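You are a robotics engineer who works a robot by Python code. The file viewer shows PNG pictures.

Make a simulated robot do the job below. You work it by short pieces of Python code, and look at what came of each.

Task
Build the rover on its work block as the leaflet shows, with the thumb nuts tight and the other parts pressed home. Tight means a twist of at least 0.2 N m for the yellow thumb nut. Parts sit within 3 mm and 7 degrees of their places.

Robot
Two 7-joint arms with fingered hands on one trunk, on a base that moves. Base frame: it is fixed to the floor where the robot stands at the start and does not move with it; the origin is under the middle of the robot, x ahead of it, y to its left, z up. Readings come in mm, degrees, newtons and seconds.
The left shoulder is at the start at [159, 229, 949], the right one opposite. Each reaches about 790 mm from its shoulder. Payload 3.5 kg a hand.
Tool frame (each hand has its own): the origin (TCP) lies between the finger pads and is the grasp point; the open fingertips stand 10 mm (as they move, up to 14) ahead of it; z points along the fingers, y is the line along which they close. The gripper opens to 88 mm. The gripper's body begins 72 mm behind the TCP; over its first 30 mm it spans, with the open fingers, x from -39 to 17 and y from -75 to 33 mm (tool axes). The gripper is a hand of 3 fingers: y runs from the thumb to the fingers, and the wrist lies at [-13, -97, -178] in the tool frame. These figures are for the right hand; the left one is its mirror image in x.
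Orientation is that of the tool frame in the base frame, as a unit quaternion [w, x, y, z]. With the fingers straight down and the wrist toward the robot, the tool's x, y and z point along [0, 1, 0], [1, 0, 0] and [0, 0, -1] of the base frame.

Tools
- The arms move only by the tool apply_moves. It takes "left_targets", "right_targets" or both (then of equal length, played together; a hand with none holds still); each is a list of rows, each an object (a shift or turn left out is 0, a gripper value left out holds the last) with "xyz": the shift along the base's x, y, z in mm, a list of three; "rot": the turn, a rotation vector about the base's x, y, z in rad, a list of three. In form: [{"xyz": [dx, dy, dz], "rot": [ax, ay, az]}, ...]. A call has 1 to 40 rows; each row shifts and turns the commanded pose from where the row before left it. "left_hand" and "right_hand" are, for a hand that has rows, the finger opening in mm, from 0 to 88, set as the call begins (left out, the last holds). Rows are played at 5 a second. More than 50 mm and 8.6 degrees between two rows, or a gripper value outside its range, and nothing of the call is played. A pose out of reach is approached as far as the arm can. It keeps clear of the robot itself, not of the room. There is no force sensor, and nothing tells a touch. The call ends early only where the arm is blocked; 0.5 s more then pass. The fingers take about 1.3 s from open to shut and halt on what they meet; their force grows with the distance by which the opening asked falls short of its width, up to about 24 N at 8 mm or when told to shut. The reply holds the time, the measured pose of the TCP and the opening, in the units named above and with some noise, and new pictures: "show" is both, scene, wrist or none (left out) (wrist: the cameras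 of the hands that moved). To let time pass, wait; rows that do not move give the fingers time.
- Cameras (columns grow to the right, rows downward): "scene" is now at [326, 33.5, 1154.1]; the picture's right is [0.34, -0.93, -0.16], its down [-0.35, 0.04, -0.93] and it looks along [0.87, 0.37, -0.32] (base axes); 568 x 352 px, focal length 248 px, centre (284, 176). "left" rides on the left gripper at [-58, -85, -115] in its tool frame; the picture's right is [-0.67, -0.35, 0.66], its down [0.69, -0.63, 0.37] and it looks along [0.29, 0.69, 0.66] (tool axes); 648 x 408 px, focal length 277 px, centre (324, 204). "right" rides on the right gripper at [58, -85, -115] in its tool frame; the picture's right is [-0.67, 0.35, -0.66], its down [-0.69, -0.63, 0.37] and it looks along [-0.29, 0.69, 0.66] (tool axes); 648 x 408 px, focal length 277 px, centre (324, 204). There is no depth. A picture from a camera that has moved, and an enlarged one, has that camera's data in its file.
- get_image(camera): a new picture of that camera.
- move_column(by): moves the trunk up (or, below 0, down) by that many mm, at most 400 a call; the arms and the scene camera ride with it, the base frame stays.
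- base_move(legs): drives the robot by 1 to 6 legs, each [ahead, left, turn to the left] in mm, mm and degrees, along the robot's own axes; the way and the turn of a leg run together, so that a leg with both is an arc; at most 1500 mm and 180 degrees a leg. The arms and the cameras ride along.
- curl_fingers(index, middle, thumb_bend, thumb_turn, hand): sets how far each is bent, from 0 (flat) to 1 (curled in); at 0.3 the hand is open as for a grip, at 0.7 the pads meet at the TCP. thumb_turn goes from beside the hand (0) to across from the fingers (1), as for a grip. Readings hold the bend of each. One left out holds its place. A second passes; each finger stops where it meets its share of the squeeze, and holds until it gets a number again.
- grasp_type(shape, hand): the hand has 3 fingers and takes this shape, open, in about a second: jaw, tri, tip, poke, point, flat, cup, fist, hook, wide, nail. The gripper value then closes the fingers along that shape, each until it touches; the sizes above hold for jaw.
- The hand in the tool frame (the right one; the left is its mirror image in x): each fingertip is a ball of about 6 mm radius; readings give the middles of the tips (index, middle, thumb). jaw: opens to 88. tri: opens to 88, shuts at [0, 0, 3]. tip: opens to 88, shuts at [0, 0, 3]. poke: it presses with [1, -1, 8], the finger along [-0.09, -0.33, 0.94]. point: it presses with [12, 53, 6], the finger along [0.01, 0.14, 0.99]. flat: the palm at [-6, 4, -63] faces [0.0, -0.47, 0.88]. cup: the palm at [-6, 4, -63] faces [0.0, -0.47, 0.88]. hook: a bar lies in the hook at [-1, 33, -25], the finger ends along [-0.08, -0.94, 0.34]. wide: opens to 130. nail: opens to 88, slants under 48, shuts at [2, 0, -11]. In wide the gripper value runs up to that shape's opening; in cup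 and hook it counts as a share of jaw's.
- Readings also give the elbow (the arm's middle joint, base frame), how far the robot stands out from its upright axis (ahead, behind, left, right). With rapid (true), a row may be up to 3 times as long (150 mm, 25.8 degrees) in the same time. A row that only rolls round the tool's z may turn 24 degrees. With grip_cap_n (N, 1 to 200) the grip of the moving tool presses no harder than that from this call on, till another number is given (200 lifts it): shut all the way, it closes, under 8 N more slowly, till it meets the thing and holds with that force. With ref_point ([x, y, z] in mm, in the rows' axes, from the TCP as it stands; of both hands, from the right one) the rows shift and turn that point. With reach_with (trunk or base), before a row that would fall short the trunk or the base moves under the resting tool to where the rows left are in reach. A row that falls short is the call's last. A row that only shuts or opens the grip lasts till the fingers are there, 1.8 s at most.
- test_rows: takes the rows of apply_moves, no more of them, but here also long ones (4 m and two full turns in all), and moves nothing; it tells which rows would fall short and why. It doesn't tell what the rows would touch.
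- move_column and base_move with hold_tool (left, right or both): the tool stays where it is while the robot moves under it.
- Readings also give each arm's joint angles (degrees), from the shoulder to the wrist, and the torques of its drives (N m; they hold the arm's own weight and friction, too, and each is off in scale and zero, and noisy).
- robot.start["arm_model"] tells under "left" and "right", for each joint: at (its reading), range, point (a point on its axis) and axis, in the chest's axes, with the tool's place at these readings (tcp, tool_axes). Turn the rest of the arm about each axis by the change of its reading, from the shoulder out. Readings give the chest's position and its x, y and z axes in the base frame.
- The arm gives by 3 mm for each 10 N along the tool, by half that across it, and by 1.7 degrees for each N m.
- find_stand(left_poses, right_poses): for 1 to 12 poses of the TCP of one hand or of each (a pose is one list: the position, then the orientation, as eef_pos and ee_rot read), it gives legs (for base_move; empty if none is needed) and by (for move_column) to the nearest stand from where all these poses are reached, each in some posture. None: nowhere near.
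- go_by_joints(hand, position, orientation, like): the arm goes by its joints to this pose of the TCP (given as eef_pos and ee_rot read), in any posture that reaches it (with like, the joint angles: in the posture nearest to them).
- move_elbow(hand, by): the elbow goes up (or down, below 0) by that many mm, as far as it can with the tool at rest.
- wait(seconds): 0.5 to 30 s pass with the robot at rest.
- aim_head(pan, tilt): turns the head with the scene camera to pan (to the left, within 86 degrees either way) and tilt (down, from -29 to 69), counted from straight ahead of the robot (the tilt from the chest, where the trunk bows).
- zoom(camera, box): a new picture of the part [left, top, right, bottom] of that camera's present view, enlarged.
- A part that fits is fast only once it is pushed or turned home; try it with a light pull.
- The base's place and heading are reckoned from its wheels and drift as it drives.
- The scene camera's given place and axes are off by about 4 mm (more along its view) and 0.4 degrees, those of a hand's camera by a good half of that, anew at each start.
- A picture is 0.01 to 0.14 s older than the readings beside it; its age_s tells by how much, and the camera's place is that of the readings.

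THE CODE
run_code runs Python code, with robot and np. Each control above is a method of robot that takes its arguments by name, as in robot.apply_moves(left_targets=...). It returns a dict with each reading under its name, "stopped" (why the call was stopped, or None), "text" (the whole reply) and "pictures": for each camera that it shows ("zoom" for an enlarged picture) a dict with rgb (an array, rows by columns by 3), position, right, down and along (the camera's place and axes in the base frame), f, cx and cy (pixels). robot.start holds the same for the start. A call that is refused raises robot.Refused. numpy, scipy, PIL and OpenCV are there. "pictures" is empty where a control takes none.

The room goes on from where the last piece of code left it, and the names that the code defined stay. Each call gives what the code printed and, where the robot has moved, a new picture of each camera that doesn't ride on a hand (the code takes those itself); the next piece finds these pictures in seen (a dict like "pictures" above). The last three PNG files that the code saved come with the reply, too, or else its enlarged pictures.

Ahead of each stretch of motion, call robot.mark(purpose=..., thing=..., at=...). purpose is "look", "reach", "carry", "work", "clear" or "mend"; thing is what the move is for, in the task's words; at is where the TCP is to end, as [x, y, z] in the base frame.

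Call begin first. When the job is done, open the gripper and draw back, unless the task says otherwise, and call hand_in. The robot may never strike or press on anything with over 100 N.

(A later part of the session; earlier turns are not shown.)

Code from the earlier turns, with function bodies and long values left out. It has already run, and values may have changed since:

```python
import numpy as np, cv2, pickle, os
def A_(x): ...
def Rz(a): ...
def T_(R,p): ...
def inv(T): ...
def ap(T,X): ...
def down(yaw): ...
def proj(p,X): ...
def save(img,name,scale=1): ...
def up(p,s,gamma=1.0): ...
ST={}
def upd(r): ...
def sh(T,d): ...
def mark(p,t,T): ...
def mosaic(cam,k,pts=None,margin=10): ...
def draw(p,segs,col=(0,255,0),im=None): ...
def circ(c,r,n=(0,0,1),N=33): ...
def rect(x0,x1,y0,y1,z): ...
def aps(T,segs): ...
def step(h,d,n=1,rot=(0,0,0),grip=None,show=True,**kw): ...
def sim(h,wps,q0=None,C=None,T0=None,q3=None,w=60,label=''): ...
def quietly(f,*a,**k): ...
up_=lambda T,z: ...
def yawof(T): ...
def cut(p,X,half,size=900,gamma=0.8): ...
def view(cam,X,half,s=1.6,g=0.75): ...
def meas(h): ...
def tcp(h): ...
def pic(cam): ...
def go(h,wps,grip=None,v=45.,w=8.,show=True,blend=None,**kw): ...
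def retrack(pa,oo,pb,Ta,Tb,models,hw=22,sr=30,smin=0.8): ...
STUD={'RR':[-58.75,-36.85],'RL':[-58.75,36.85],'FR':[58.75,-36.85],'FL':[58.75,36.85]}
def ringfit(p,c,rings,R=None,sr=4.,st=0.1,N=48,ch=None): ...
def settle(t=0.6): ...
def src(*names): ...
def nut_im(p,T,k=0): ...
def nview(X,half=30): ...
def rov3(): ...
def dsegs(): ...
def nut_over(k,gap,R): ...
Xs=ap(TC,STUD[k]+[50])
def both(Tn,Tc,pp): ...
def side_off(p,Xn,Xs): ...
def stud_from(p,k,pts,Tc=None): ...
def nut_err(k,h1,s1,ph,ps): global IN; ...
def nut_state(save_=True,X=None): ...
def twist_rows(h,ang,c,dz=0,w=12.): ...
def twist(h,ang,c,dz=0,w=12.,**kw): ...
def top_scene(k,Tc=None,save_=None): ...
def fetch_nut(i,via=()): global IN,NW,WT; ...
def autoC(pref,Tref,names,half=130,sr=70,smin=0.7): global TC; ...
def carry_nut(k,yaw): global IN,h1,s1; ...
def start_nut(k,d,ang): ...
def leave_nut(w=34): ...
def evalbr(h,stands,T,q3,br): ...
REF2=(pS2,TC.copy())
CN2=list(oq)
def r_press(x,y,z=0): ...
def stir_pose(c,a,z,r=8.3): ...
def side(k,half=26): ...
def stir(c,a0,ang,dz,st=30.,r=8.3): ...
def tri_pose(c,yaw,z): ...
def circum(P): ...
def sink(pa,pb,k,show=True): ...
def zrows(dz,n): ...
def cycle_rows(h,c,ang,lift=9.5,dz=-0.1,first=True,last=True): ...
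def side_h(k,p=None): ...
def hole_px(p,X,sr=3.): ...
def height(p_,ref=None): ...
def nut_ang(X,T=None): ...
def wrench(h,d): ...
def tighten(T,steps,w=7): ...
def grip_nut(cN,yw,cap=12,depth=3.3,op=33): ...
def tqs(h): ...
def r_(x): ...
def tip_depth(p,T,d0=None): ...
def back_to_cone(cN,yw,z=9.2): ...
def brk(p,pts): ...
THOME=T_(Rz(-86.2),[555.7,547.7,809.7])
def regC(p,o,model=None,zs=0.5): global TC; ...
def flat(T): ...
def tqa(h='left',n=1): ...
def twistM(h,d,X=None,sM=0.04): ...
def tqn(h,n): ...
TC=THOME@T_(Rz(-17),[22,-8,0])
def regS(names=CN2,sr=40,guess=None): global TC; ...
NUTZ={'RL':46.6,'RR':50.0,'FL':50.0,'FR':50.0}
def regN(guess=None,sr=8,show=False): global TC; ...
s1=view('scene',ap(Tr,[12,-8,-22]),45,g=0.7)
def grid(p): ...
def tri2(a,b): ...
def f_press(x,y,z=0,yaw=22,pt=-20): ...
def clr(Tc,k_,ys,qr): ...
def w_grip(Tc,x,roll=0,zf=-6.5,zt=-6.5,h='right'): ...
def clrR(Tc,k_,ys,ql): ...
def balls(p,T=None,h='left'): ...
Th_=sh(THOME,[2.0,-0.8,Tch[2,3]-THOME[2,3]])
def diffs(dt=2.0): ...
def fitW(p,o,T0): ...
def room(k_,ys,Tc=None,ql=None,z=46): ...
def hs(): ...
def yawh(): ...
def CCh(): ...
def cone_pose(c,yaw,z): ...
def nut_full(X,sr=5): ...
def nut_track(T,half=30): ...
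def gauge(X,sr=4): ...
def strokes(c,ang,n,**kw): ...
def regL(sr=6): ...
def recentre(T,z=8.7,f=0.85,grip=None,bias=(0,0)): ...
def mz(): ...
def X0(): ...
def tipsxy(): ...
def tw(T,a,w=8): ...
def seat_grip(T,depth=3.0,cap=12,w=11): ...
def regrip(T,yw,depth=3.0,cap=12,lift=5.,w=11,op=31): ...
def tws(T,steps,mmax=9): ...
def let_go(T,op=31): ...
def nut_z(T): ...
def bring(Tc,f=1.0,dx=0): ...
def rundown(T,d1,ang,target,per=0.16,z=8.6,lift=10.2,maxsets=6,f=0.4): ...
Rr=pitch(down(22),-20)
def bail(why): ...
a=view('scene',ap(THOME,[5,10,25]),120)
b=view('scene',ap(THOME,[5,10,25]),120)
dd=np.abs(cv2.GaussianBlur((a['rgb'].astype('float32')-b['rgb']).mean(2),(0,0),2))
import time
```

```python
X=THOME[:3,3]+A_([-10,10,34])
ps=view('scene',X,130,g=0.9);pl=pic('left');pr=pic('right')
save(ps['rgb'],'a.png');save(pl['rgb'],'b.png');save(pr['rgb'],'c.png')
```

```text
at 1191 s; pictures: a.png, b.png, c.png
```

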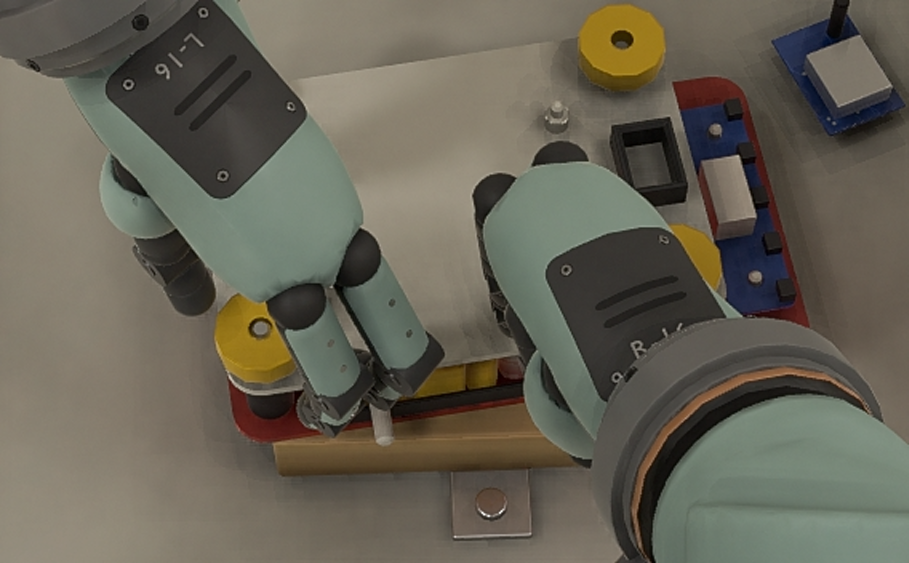

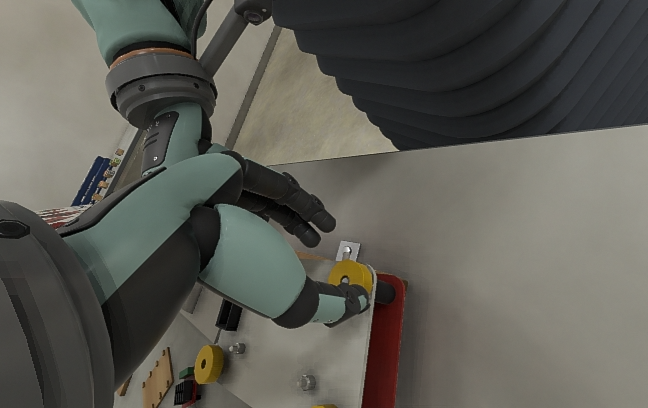

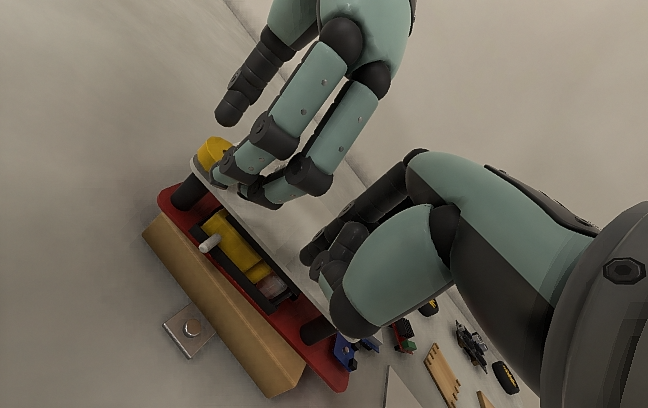

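```python
print(NUTZ,CN2,list(rov3().keys()))
G=THOME@T_(Rz(6),[-12,14,0])
def ov(p,T,name=None,s=None):
    im=p['rgb'].copy()
    segs=[]
    return im
import inspect
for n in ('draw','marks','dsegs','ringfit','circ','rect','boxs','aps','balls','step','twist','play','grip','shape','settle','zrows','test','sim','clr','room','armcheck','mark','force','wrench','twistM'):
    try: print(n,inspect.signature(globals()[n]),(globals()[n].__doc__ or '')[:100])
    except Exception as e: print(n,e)
```

```text
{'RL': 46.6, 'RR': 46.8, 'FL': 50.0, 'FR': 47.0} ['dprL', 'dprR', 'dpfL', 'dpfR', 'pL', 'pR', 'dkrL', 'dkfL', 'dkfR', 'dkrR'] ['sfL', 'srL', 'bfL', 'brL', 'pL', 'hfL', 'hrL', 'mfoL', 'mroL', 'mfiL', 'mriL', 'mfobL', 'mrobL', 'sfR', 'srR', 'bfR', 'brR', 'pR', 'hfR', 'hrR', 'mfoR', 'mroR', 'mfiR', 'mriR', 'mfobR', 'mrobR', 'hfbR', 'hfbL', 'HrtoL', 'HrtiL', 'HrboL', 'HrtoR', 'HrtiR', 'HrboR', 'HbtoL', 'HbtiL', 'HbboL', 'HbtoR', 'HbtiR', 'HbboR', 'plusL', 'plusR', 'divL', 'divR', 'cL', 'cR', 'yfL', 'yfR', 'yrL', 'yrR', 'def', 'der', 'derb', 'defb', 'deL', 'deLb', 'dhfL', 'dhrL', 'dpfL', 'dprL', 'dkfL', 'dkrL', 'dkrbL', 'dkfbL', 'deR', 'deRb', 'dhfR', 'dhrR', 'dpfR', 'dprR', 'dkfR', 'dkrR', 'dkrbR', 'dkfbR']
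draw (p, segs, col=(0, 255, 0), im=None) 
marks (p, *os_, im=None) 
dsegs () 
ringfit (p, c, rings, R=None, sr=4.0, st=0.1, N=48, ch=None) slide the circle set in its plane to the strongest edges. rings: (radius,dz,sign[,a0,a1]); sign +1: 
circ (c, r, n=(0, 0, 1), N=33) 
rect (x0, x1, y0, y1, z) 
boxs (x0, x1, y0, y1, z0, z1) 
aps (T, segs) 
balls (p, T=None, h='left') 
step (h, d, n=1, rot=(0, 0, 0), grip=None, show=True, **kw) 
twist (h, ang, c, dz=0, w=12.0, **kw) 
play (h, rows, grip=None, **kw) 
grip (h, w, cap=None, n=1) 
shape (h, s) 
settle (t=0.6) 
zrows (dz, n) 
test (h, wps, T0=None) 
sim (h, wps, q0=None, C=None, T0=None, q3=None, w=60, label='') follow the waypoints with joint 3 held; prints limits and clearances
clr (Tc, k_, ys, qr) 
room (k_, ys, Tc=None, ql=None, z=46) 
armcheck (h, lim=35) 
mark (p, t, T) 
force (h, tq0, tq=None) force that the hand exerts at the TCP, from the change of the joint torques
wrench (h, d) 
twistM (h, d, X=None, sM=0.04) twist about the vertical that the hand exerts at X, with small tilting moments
at 1191 s; pictures: none, as the robot has not moved
```

```python
def regN(guess=None,sr=8,show=False,half=125,yt=0.72,skip=()):
    """chassis pose from the nuts' holes and the deck's pins in the head camera"""
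    global TC
    G=flat(TC if guess is None else guess);p=view('scene',ap(G,[5,0,25]),half,g=0.85);M=rov3();o={}
    for k_ in STUD:
        if k_ in skip: continue
        X=ap(G,STUD[k_]+[NUTZ[k_]]);M['n'+k_]=STUD[k_]+[NUTZ[k_]]
        c,s=ringfit(p,X,[(3.3,0,1)],sr=sr);ring=proj(p,c+A_(circ([0,0,0],6.5,N=24))).astype(int)
        if ring.min()<0 or (ring[:,0]>=p['rgb'].shape[1]).any() or (ring[:,1]>=p['rgb'].shape[0]).any(): continue
        col=p['rgb'][ring[:,1],ring[:,0]].astype(float);yel=((col[:,0]-col[:,2])>45).mean()
        if show: print(k_,round(s,1),yel,(c-X).round(1))
        if yel>yt and s>2.5: o['n'+k_]=tuple(proj(p,c))
    if len(o)<2: raise RuntimeError('nuts not found')
    TC=G.copy();quietly(regC,p,o,M);pref,Tref=REF2
    oo=retrack(pref,{'C':{n:proj(pref,ap(Tref,M[n])) for n in CN2}},p,{'C':Tref},{'C':flat(TC)},{'C':M},hw=16,sr=8,smin=0.8)['C'];o.update(oo)
    (regC if show else lambda *a:quietly(regC,*a))(p,o,M);D=inv(THOME)@TC;print(list(o),'chassis vs home',D[:2,3].round(2),round(yawof(D),2));return p
p=regN(THOME@T_(Rz(6),[-12,14,0]),show=True,skip=('RL','FR'))
save(draw(p,aps(TC,dsegs())),'a.png')
```

```text
RR 5.5 0.75 [ 0.1 -1.5  0. ]
FL 5.7 1.0 [4.  1.2 0. ]
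C [570.72 560.36 809.71] [  0.02  -0.   -78.36] sd [0.71 0.83 0.49 0.1  0.1  0.2 ] 
 rms 0.4 [('s0.dkrL', 0.68), ('s0.dkfR', 0.68), ('s0.nFL', 0.33)] cam dev [0.03]
['nRR', 'nFL', 'pL', 'pR', 'dkrL', 'dkfL', 'dkfR'] chassis vs home [-11.64  15.83] 7.84
at 1191 s; pictures: a.png
```

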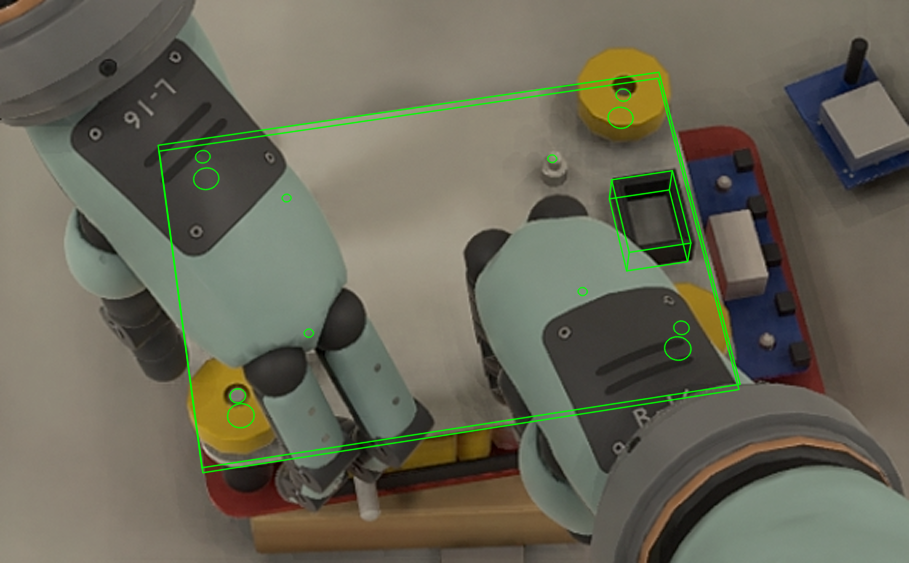

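```python
BALL=A_([2.0,0.1,3.1])
def r_ball(c,R=None):
    R=Rr if R is None else R
    return T_(R,A_(c)-R@BALL)
cS=ap(TC,[58.7,0,44.7]);cH=ap(THOME,[58.7,0,44.7]);print(cS,cH,tcp('right')[:3,3])
wps=[(r_ball(cS+A_([0,0,22])),40),(r_ball(cS+A_([0,0,2])),10),(r_ball(cH+A_([0,0,2])),10)]
sim('right',wps)
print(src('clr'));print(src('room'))
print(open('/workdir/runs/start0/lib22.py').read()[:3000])
```

```text
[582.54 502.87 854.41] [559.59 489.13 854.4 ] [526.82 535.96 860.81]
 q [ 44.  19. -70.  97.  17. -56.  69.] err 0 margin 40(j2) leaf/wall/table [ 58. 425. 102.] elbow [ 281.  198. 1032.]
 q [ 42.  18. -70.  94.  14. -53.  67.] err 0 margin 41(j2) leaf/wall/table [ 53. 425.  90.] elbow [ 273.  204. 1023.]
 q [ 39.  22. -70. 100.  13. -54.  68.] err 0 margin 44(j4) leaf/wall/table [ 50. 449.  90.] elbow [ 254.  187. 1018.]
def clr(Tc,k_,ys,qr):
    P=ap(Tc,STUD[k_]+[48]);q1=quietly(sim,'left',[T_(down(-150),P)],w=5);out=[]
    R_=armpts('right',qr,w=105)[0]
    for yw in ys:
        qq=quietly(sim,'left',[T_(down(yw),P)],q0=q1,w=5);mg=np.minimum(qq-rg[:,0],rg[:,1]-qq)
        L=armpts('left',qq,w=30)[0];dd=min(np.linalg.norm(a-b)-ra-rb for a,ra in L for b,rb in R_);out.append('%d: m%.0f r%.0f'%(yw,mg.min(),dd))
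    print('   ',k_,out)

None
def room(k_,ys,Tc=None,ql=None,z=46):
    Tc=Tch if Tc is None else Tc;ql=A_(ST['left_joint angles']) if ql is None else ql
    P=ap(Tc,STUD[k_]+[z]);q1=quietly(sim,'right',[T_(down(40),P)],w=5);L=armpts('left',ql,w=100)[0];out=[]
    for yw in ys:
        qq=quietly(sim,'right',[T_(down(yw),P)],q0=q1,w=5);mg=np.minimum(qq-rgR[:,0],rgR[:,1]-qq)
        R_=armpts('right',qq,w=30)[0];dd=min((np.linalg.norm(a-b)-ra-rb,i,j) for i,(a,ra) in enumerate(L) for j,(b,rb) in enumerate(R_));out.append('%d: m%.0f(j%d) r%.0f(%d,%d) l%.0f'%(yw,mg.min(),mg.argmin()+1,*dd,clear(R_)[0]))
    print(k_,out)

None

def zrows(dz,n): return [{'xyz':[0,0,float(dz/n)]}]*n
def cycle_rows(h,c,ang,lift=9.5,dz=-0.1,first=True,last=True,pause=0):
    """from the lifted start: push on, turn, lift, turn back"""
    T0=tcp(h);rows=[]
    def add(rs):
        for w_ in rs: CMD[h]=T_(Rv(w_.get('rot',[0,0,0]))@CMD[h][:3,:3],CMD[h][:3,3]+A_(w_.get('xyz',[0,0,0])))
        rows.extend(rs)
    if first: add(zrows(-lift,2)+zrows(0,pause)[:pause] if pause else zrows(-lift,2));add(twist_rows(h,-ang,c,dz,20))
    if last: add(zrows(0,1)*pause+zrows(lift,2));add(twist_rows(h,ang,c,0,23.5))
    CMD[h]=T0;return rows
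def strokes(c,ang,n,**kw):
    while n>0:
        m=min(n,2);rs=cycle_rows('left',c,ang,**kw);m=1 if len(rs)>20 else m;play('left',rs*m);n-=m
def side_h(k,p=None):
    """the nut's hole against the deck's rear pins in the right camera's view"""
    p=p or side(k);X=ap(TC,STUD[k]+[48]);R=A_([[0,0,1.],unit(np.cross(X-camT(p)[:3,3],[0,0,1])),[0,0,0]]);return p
at 1191 s; pictures: none, as the robot has not moved
```

```python
Tg=r_ball(cS+A_([0,0,12]));mark('reach','chassis (steady it by its socket)',r_ball(cS+A_([0,0,2])))
T0=tcp('right')
go('right',[(sh(T0,[8,-5,16]),30),(r_ball(cS+A_([-8,5,20])),45),(Tg,15)],show=False);settle(0.4)
print(tcp('right')[:3,3],meas('right')[:3,3],ST['right_fingertips'])
pr=view('right',cS,30,g=0.7);ps=view('scene',cS,35,g=0.8);pl=view('left',cS,35,g=0.7)
ims=[]
for p in(pr,ps,pl):
    c=ap(tcp('right'),ST['right_fingertips'][0]);n=c-p['position']
    ims.append(draw(p,aps(TC,dsegs())+[circ(c,6,n)]))
save(mosaic([cv2.resize(i,(600,int(600*i.shape[0]/i.shape[1]))) for i in ims]) if False else ims[0],'a.png');save(ims[1],'b.png');save(ims[2],'c.png')
```

```text
[582.5  501.22 868.87] [583.01 502.41 868.09] [[2.0, 0.1, 3.1], [-6.9, -3.4, -39.6], [5.0, -2.8, -34.5]]
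at 1192 s; pictures: scene, a.png, b.png, c.png
```

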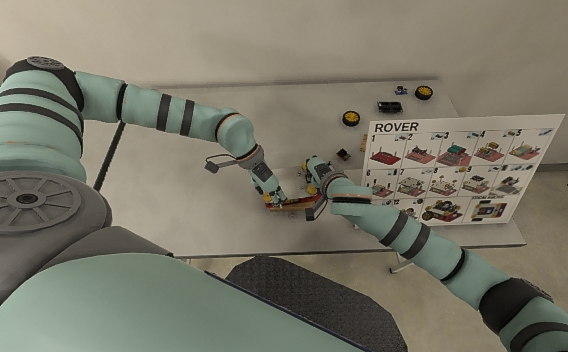

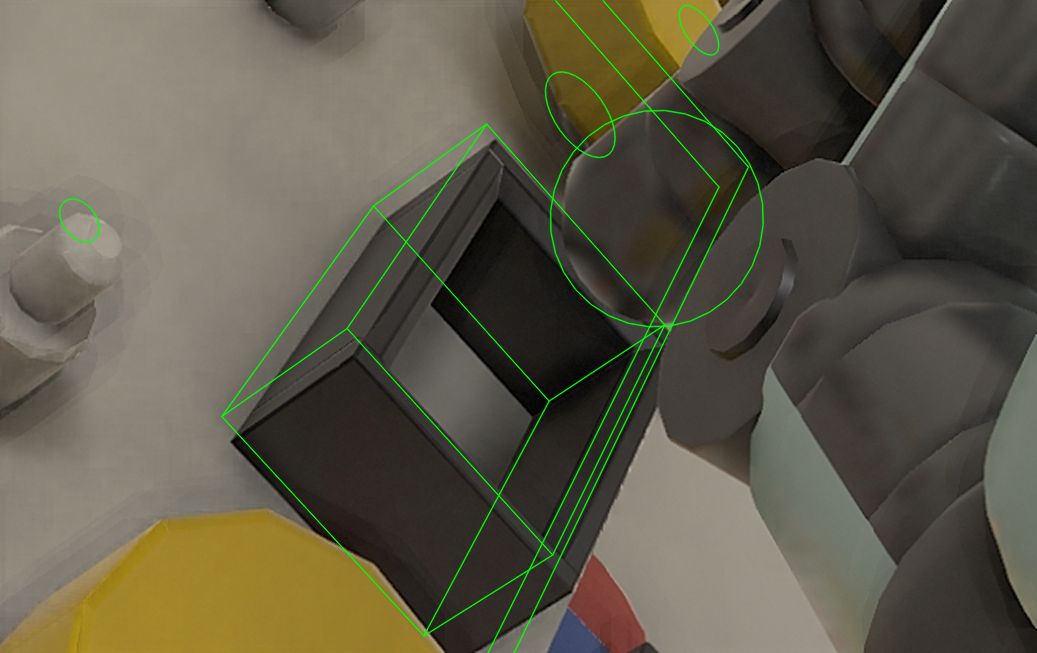

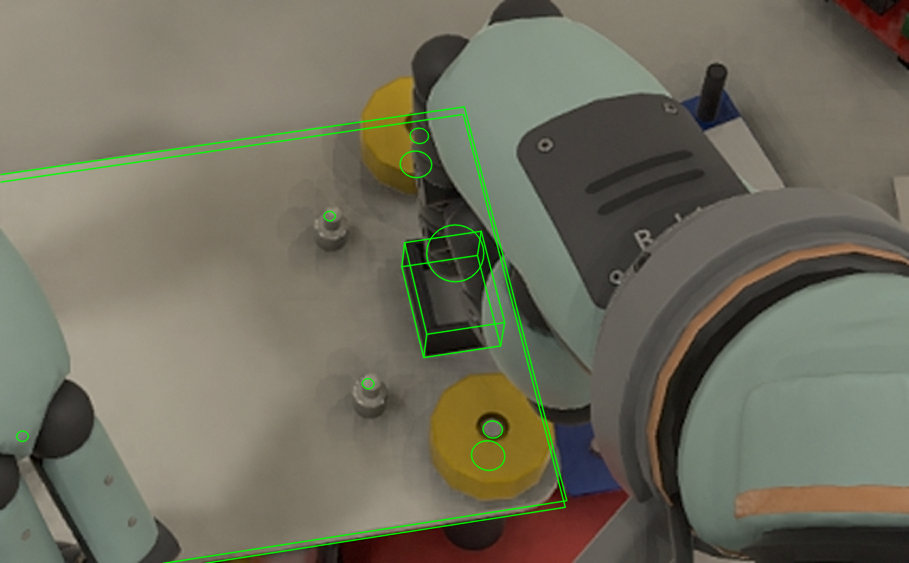

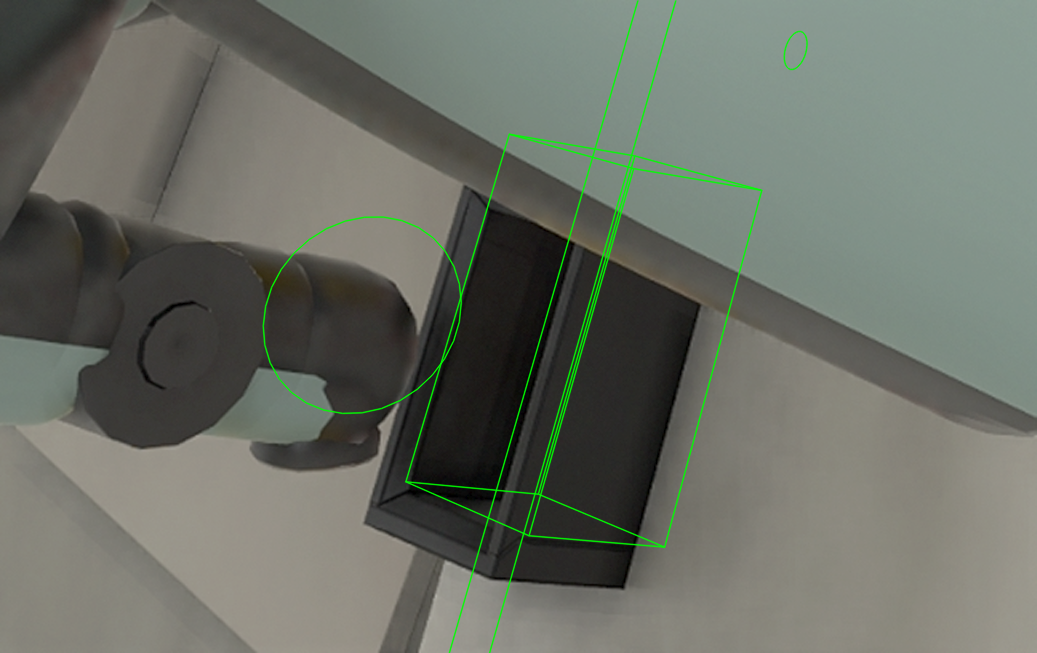

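```python
ex,ey=TC[:3,0],TC[:3,1]
T1=r_ball(cS+A_([0,0,2.6])-1.5*ey-0.5*ex)
go('right',[(T1,6)],show=False);settle(0.3)
pl=view('left',cS,30,g=0.7);save(pl['rgb'],'a.png');print(ST['right_fingertips'][0])
pr=view('right',cS,30,g=0.7);save(pr['rgb'],'b.png')
```

```text
[2.0, 0.1, 3.1]
at 1193 s; pictures: scene, a.png, b.png
```

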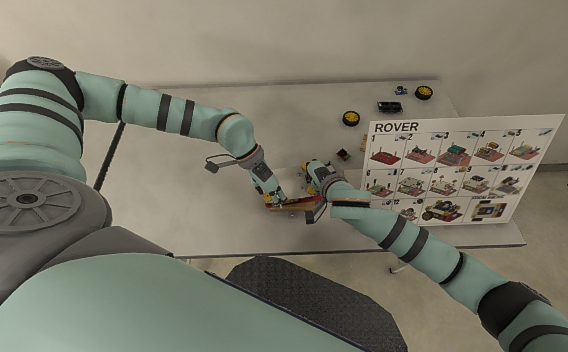

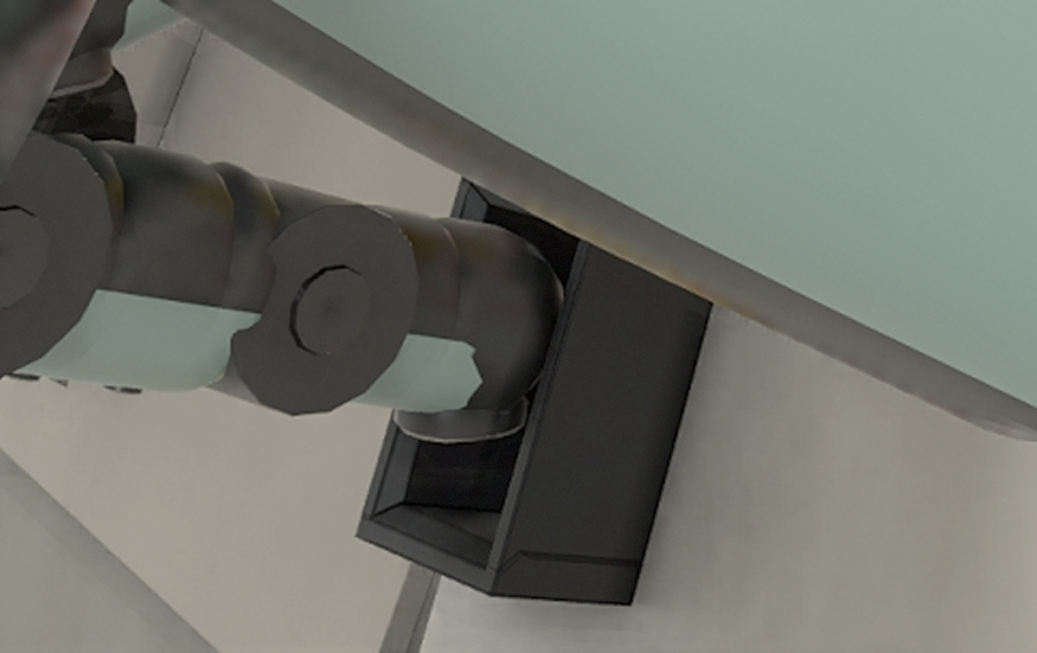

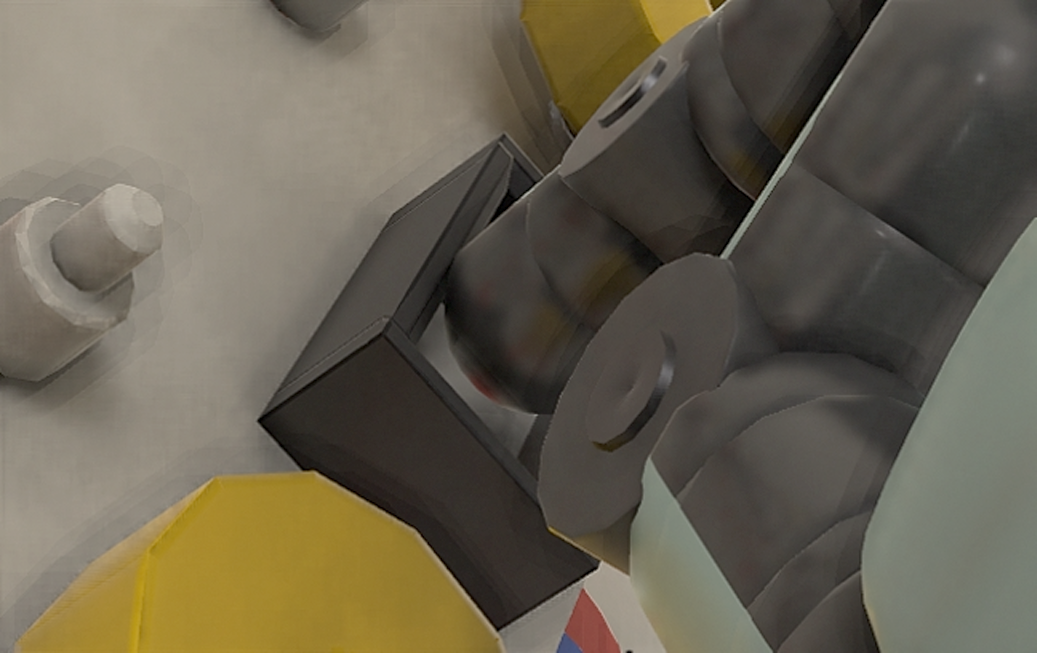

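```python
T2=r_ball(ap(THOME,[58.7+0.5,2.5-4.0,44.7+1.2]));mark('mend','chassis (slide it back to the middle of the block)',T2)
go('right',[(sh(T1,[-1.5,0,-1.4]),5),(T2,5)],show=False);settle(0.4)
print(ST['right_fingertips'][0])
p=regN(THOME@T_(Rz(-3),[-1,7,0]),show=True,skip=('RL',))
save(draw(p,aps(TC,dsegs())),'a.png')
pl=view('left',ap(TC,[58.7,0,44.7]),30,g=0.7);save(pl['rgb'],'b.png')
```

```text
[2.1, 1.1, 3.0]
RR 5.5 0.75 [-2.7  3.5  0. ]
FR 2.5 0.4583333333333333 [-7.2  7.1  0. ]
FL 3.1 0.0 [ 3.  -4.5  0. ]
Traceback (most recent call last):
  File "code419", line 4, in <module>
    p=regN(THOME@T_(Rz(-3),[-1,7,0]),show=True,skip=('RL',))
  File "code415", line 13, in regN
    if len(o)<2: raise RuntimeError('nuts not found')
                 ^^^^^^^^^^^^^^^^^^^^^^^^^^^^^^^^^^^^
RuntimeError: nuts not found
at 1195 s; pictures: scene, 3047_zoom.png
```

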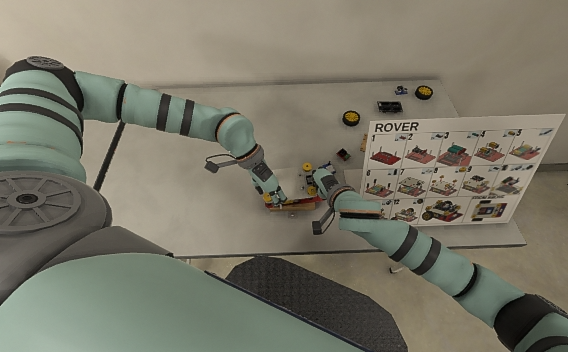

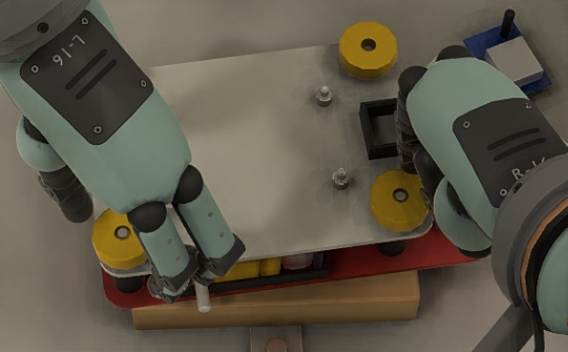

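```python
p=regN(THOME@T_(Rz(6),[-10,13,0]),show=True,skip=('RL',))
save(draw(p,aps(TC,dsegs())),'a.png')
pl=view('left',ap(TC,[62,-10,44.7]),45,g=0.7);save(pl['rgb'],'b.png')
pr=view('right',ap(TC,[62,-10,44.7]),45,g=0.7);save(pr['rgb'],'c.png')
print(ap(inv(TC),ap(tcp('right'),ST['right_fingertips'][0])),ap(inv(TC),ap(meas('right'),ST['right_fingertips'][0])))
```

```text
RR 5.3 0.75 [0.8 0.6 0. ]
FR 4.5 1.0 [1.9 0.6 0. ]
FL 5.8 1.0 [2.1 1.1 0. ]
C [569.25 559.35 809.72] [  0.01  -0.01 -79.74] sd [0.7  0.82 0.5  0.1  0.1  0.23] 
 rms 0.31 [('s0.dkrL', 0.53), ('s0.dkrR', 0.3), ('s0.nRR', 0.24)] cam dev [0.04]
['nRR', 'nFR', 'nFL', 'dkrL', 'dkrR'] chassis vs home [-10.73  14.3 ] 6.46
[ 67.43 -22.69  46.31] [ 68.08 -22.41  45.84]
at 1195 s; pictures: a.png, b.png, c.png
```

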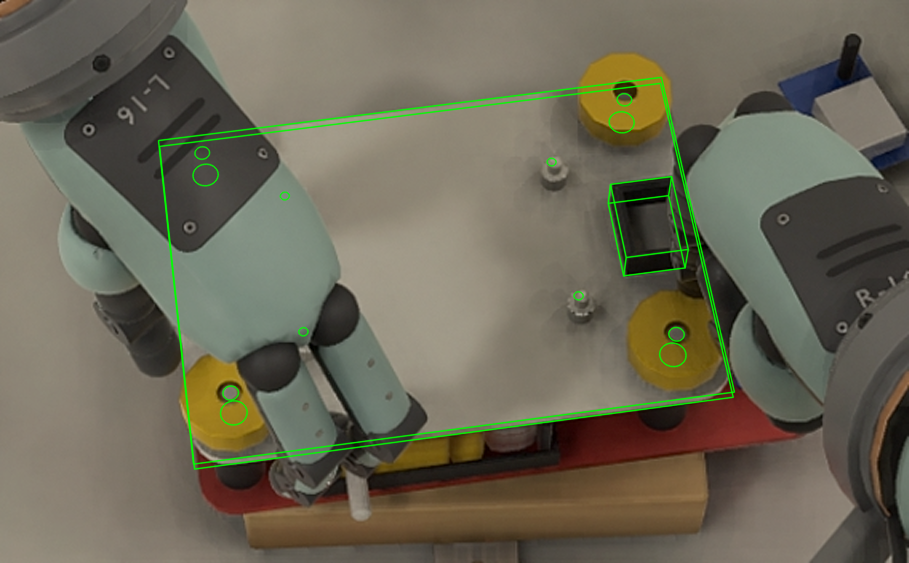

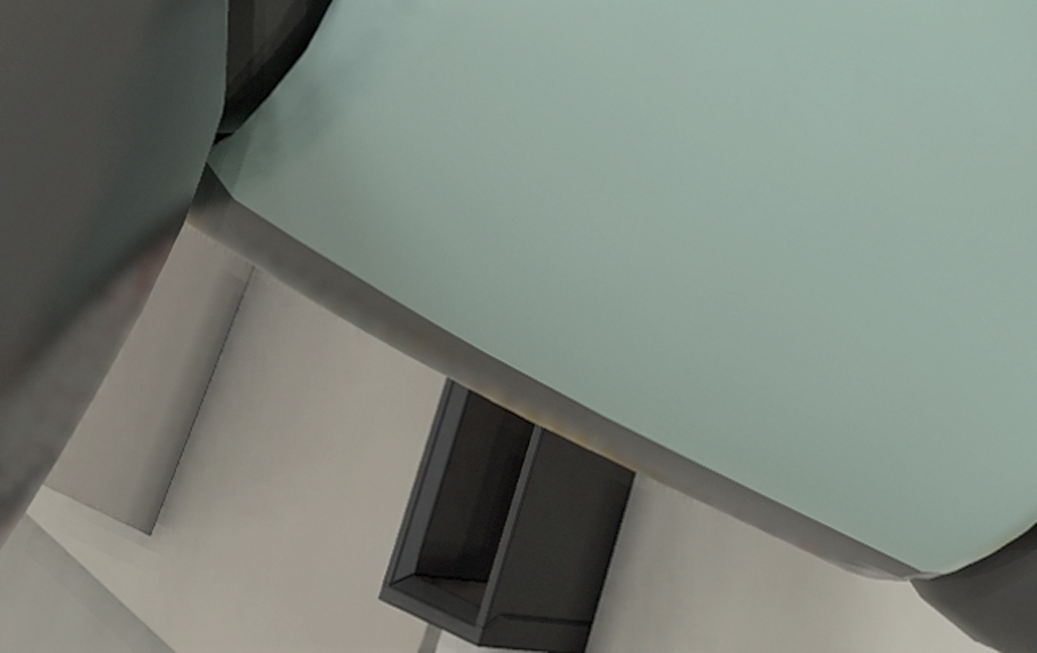

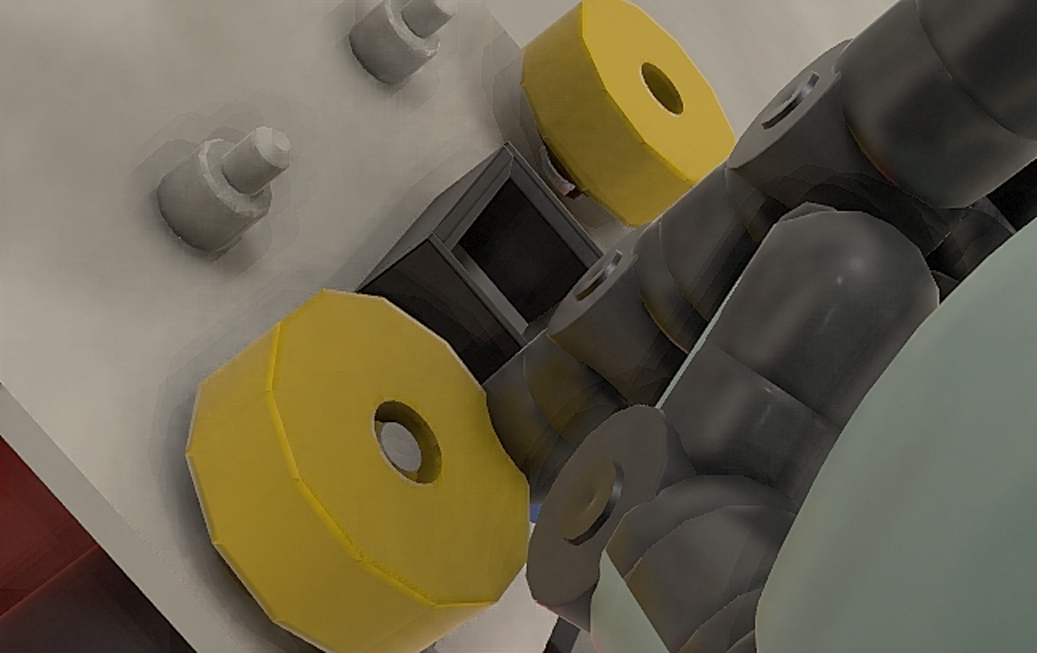

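```python
c0=ap(tcp('right'),BALL)
wps=[(r_ball(c0+TC[:3,:3]@A_([1,1.5,15])),8),(r_ball(ap(TC,[46,-56,60])),25),(r_ball(ap(TC,[38,-62,48])),15),(r_ball(ap(TC,[38,-61,29])),10)]
sim('right',wps)
mark('reach','chassis (a stop at the deck edge)',wps[-1][0])
go('right',wps,show=False);settle(0.4)
X=ap(TC,[38,-55,33])
pr=view('right',X,30,g=0.7);save(draw(pr,aps(TC,dsegs())),'b.png')
p=regN(show=False,skip=('RL',));save(draw(p,aps(TC,dsegs())),'a.png');print(ST['right_fingertips'][0])
```

```text
q [ 39.  22. -68. 102.  16. -57.  66.] err 0 margin 42(j4) leaf/wall/table [ 53. 449. 105.] elbow [ 255.  185. 1018.]
 q [ 33.  21. -68. 108.  12. -63.  66.] err 0 margin 36(j4) leaf/wall/table [ 84. 485. 104.] elbow [227. 194. 996.]
 q [ 30.  19. -68. 107.  10. -61.  65.] err 0 margin 37(j4) leaf/wall/table [ 90. 492.  92.] elbow [216. 203. 987.]
 q [ 28.  18. -68. 104.   7. -57.  64.] err 0 margin 40(j4) leaf/wall/table [ 85. 491.  73.] elbow [209. 209. 981.]
['nRR', 'nFL', 'pL', 'dkrL', 'dkfL', 'dkfR', 'dkrR'] chassis vs home [-10.73  13.48] 5.79
[1.9, -0.9, 2.0]
at 1197 s; pictures: scene, b.png, a.png
```

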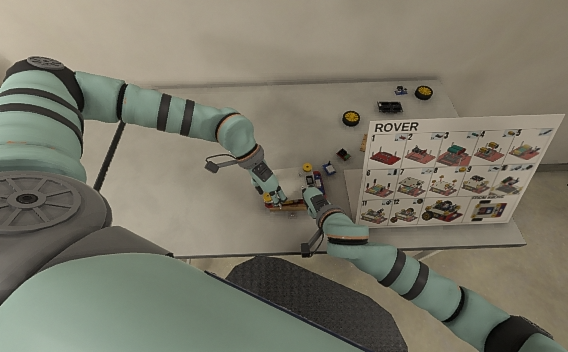

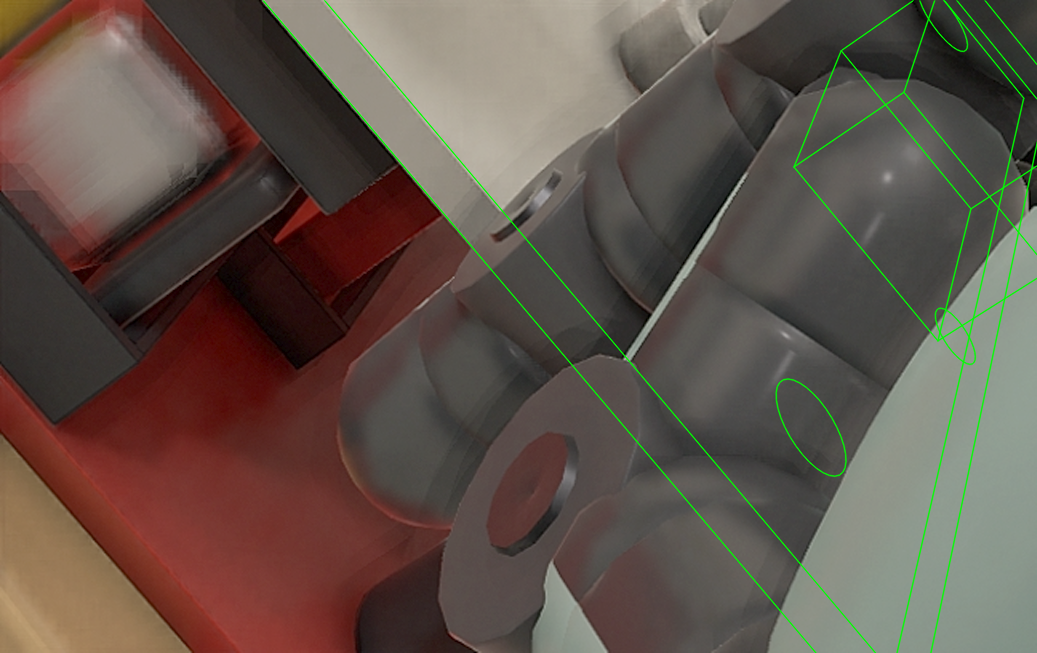

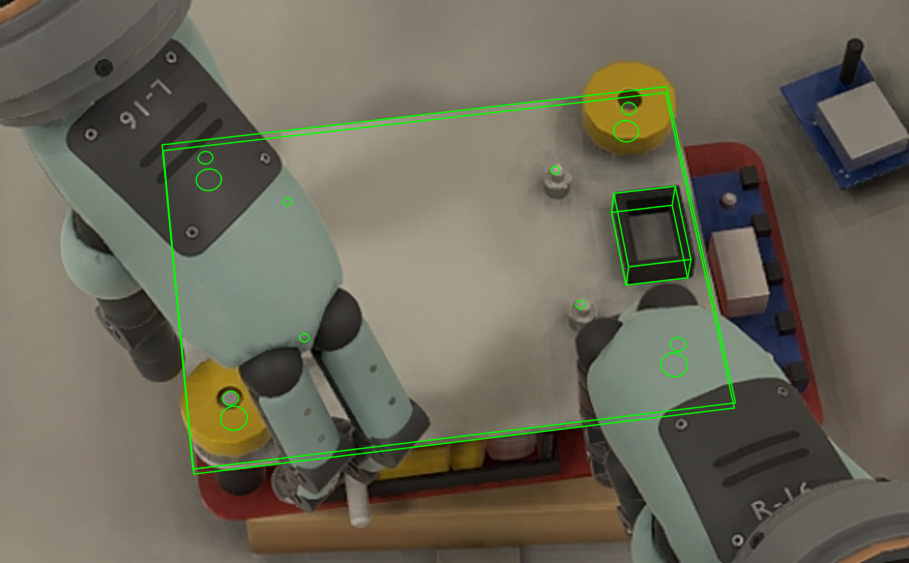

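```python
H='left'
upd(robot.wait(seconds=0.5));p=regN(show=False,skip=('RL',))
DL=Th_@inv(THOME);print(DL.round(3))
X=ap(DL@TC,STUD['RR']+[46.8]);T,p,d=gauge(X,6);print(T[:3,3],X);save(nut_im(p,T),'a.png')
print(ST['right_fingertips'][0],yawh())
clr(DL@TC,'RR',[-140,-160,-180,-205],A_(ST['right_joint angles']))
```

```text
['nRR', 'nFL', 'pL', 'dkrL', 'dkfL', 'dkfR', 'dkrR'] chassis vs home [-10.9   13.36] 5.83
[[ 1.   -0.    0.    2.  ]
 [-0.    1.    0.   -0.8 ]
 [ 0.    0.    1.   -0.43]
 [ 0.    0.    0.    1.  ]]
tip depth 0.20 (65) yaw 10.7 fit 31 off [  8.8   3.2 -12.2] t 1197.3
[524.62 609.78 855.42] [524.14 610.42 856.03]
[3.3, -4.0, 2.7] -126.00000000000003
    RR ['-140: m40 r42', '-160: m45 r43', '-180: m48 r41', '-205: m50 r31']
at 1197 s; pictures: scene, a.png
```

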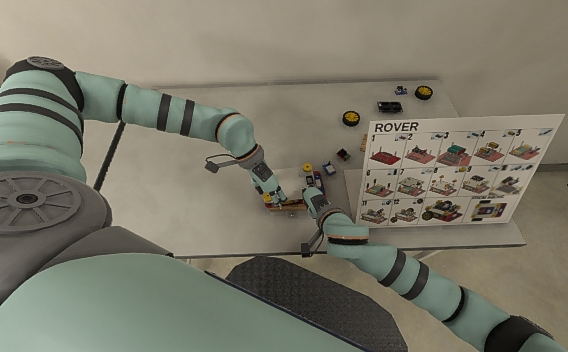

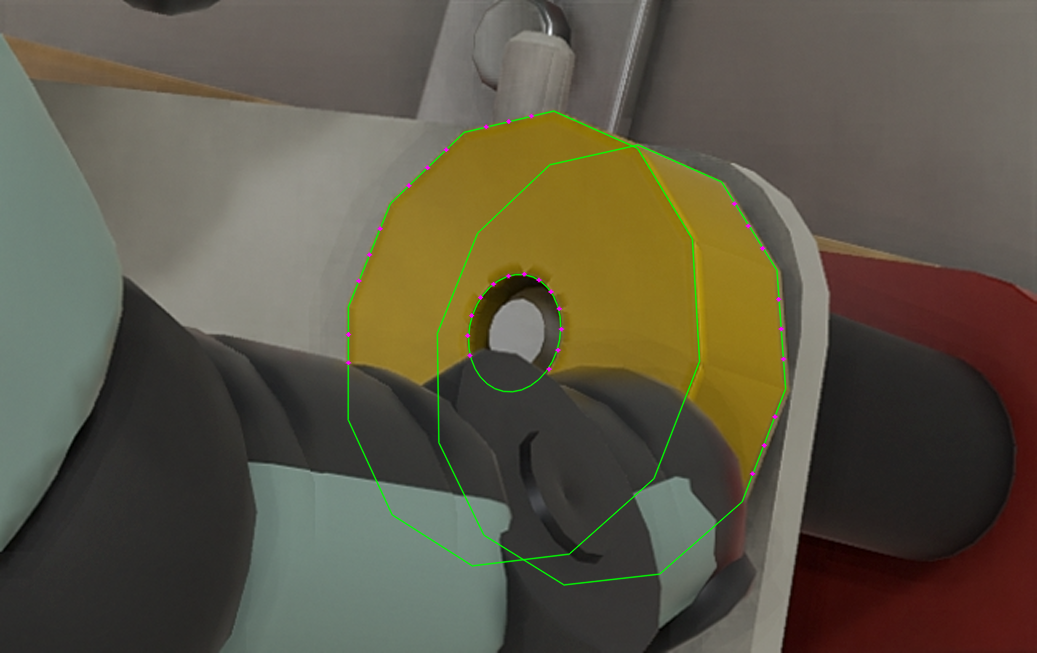

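```python
for i in range(3):
    upd(robot.wait(seconds=0.5));print(ST['t'],ST['right_fingertips'][0],ST['right_bend'],(meas('right')[:3,3]-tcp('right')[:3,3]).round(1),A_(ST['right_joint torques']).round(2))
X=ap(TC,[38,-55,33])
pr=view('right',X,30,g=0.7);save(draw(pr,aps(TC,dsegs())),'b.png')
p=regN(show=False,skip=('RL',))
pl=view('left',X,40,g=0.7);save(pl['rgb'],'a.png')
```

```text
1197.8 [2.9, -2.5, 1.2] [0.72, 0.93, 1.0, 1.0] [-0.3  0.7  0.7] [ 7.82 -1.15  3.08  5.22 -0.22  0.11  0.21]
1198.3 [2.9, -2.5, 1.2] [0.72, 0.93, 1.0, 1.0] [-0.3  0.7  0.7] [ 7.51 -1.18  2.99  5.28 -0.22  0.14  0.21]
1198.8 [2.9, -2.5, 1.2] [0.72, 0.93, 1.0, 1.0] [-0.3  0.7  0.7] [ 7.65 -1.04  3.13  5.31 -0.22  0.15  0.2 ]
['nRR', 'nFL', 'pL', 'dkrL', 'dkfL', 'dkfR', 'dkrR'] chassis vs home [-10.9   13.38] 5.82
at 1199 s; pictures: scene, b.png, a.png
```

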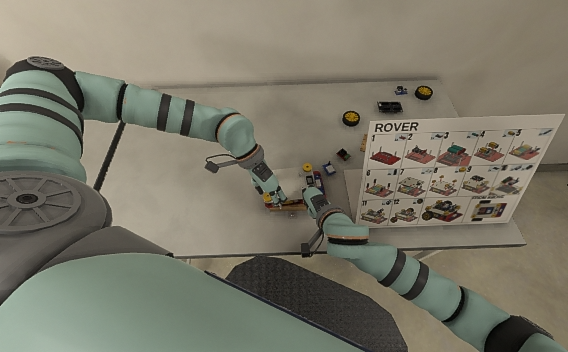

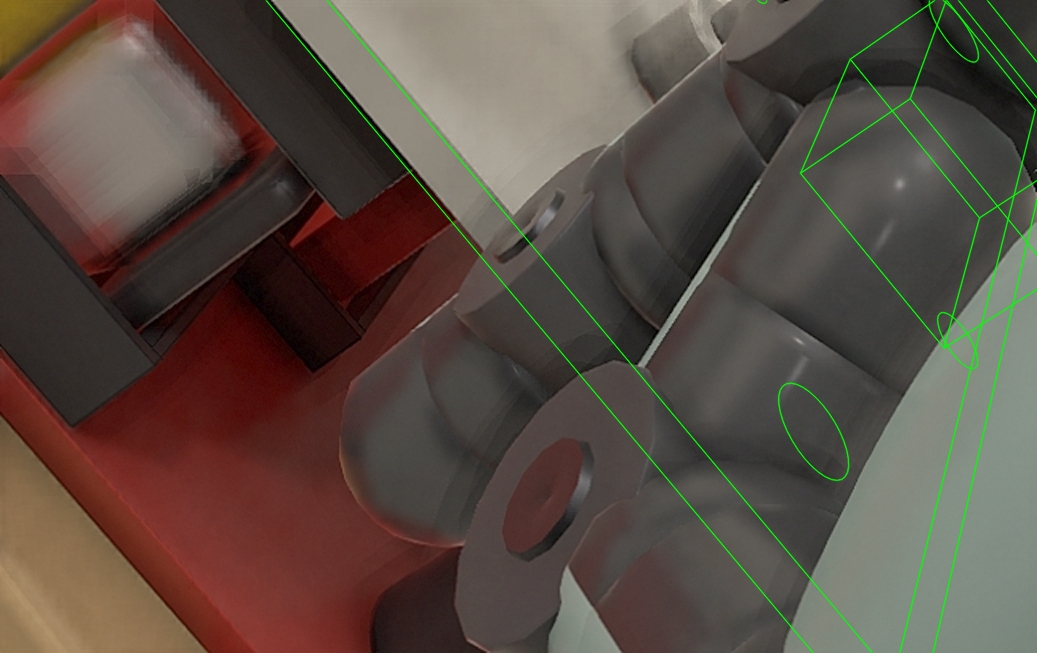

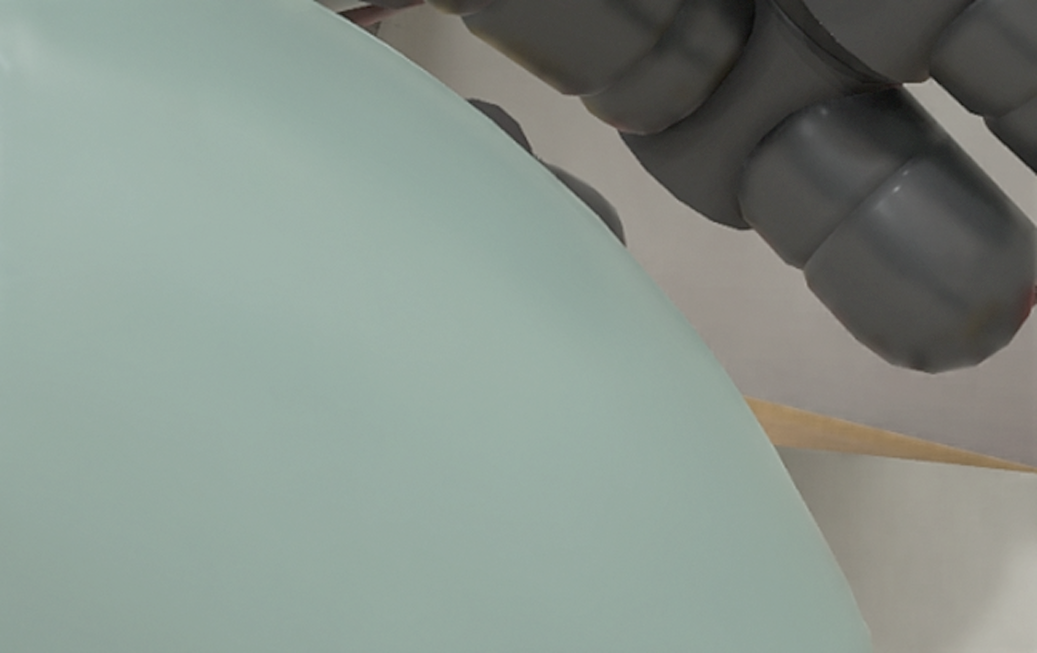

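```python
mark('reach','rear right thumb nut',T_(down(-140),T[:3,3]))
step('right',-3.0*TC[:3,1],1,show=False)
T,p=regrip(T,-140,3.3,12,lift=8)
print(ST['right_fingertips'][0]);save(nut_im(p,T),'a.png')
p2=regN(show=False,skip=('RL',))
```

```text
Traceback (most recent call last):
  File "code424", line 3, in <module>
    T,p=regrip(T,-140,3.3,12,lift=8)
        ~~~~~~^^^^^^^^^^^^^^^^^^^^^^
Refused: row 1 steps farther than a row can; nothing moved
at 1199 s; pictures: scene
```

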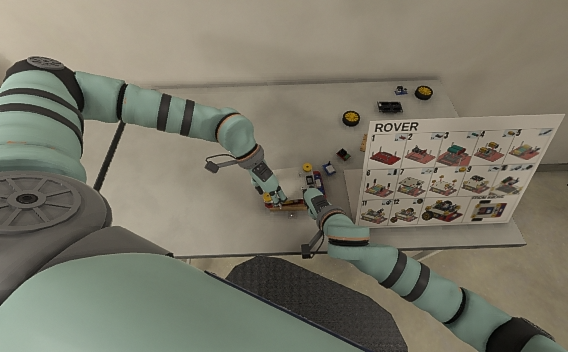

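```python
print(tcp('left')[:3,3],meas('left')[:3,3],yawh(),ST['right_fingertips'][0])
def nut_goal(T,yw,depth): R=down(yw);return T_(R,T[:3,3]-A_([0,0,depth])-R@A_([X0(),-0.3,2.7]))
go('left',[(up_(nut_goal(T,-140,3.3),9),10)],grip=33,show=False);settle(0.3)
T,p=seat_grip(T,3.3,12)
print(ST['right_fingertips'][0]);save(nut_im(p,T),'a.png')
p2=regN(show=False,skip=('RL',))
```

```text
[514.91 607.51 870.74] [514.9  607.91 869.89] -126.00000000000003 [2.9, -2.5, 1.2]
 corr [-0.2  1.5 -9. ] in tool [ 2.1  0.4 -1.1] yaw 10.5 depth 0.28 m 0.138
 tips [[-5.1, 9.3], [10.0, 9.5], [-2.1, -12.7]] yaw 7.3 in tool [ 0.5 -6.5 -2.2] m 0.031
Traceback (most recent call last):
  File "code425", line 4, in <module>
    T,p=seat_grip(T,3.3,12)
        ~~~~~~~~~^^^^^^^^^^
RuntimeError: bad grip
at 1206 s; pictures: scene, a.png
```

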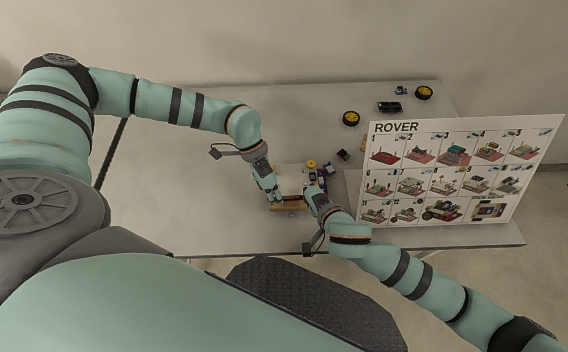

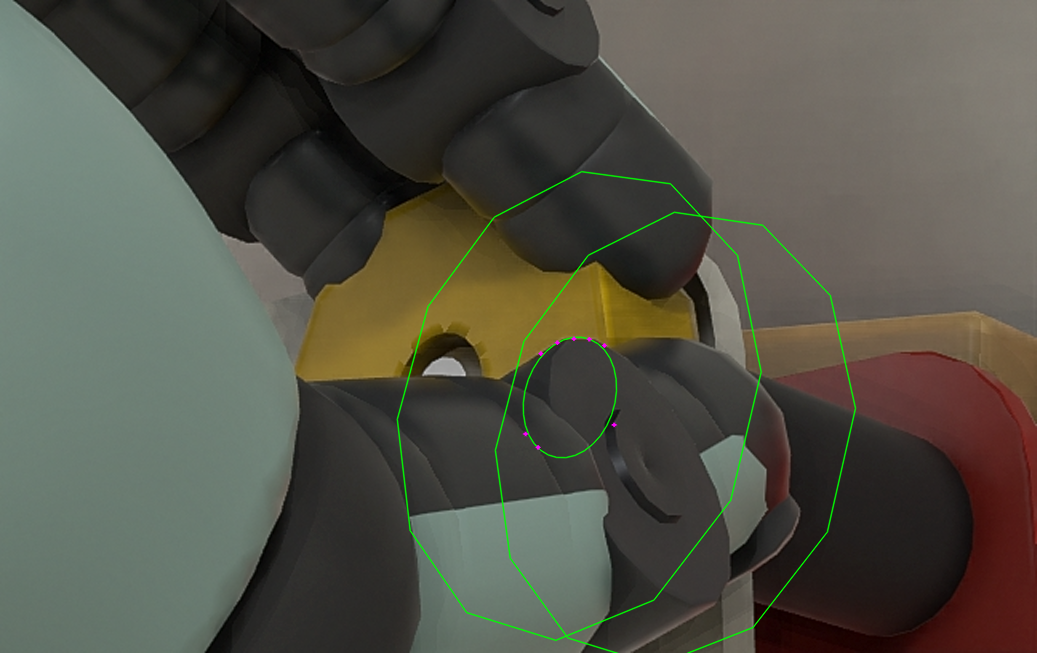

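```python
upd(robot.wait(seconds=0.5))
p=view('scene',ap(THOME,[5,0,25]),130,g=0.85);save(draw(p,aps(TC,dsegs())),'a.png');print(ST['right_fingertips'][0],ST['left_fingertips'])
pr=view('right',ap(TC,[-20,-50,20]),80,g=0.7);save(pr['rgb'],'b.png')
```

```text
[2.4, -0.8, 2.0] [[-5.2, 23.2, 3.5], [7.9, 24.2, 3.3], [0.1, -25.3, 1.4]]
at 1207 s; pictures: scene, a.png, b.png
```

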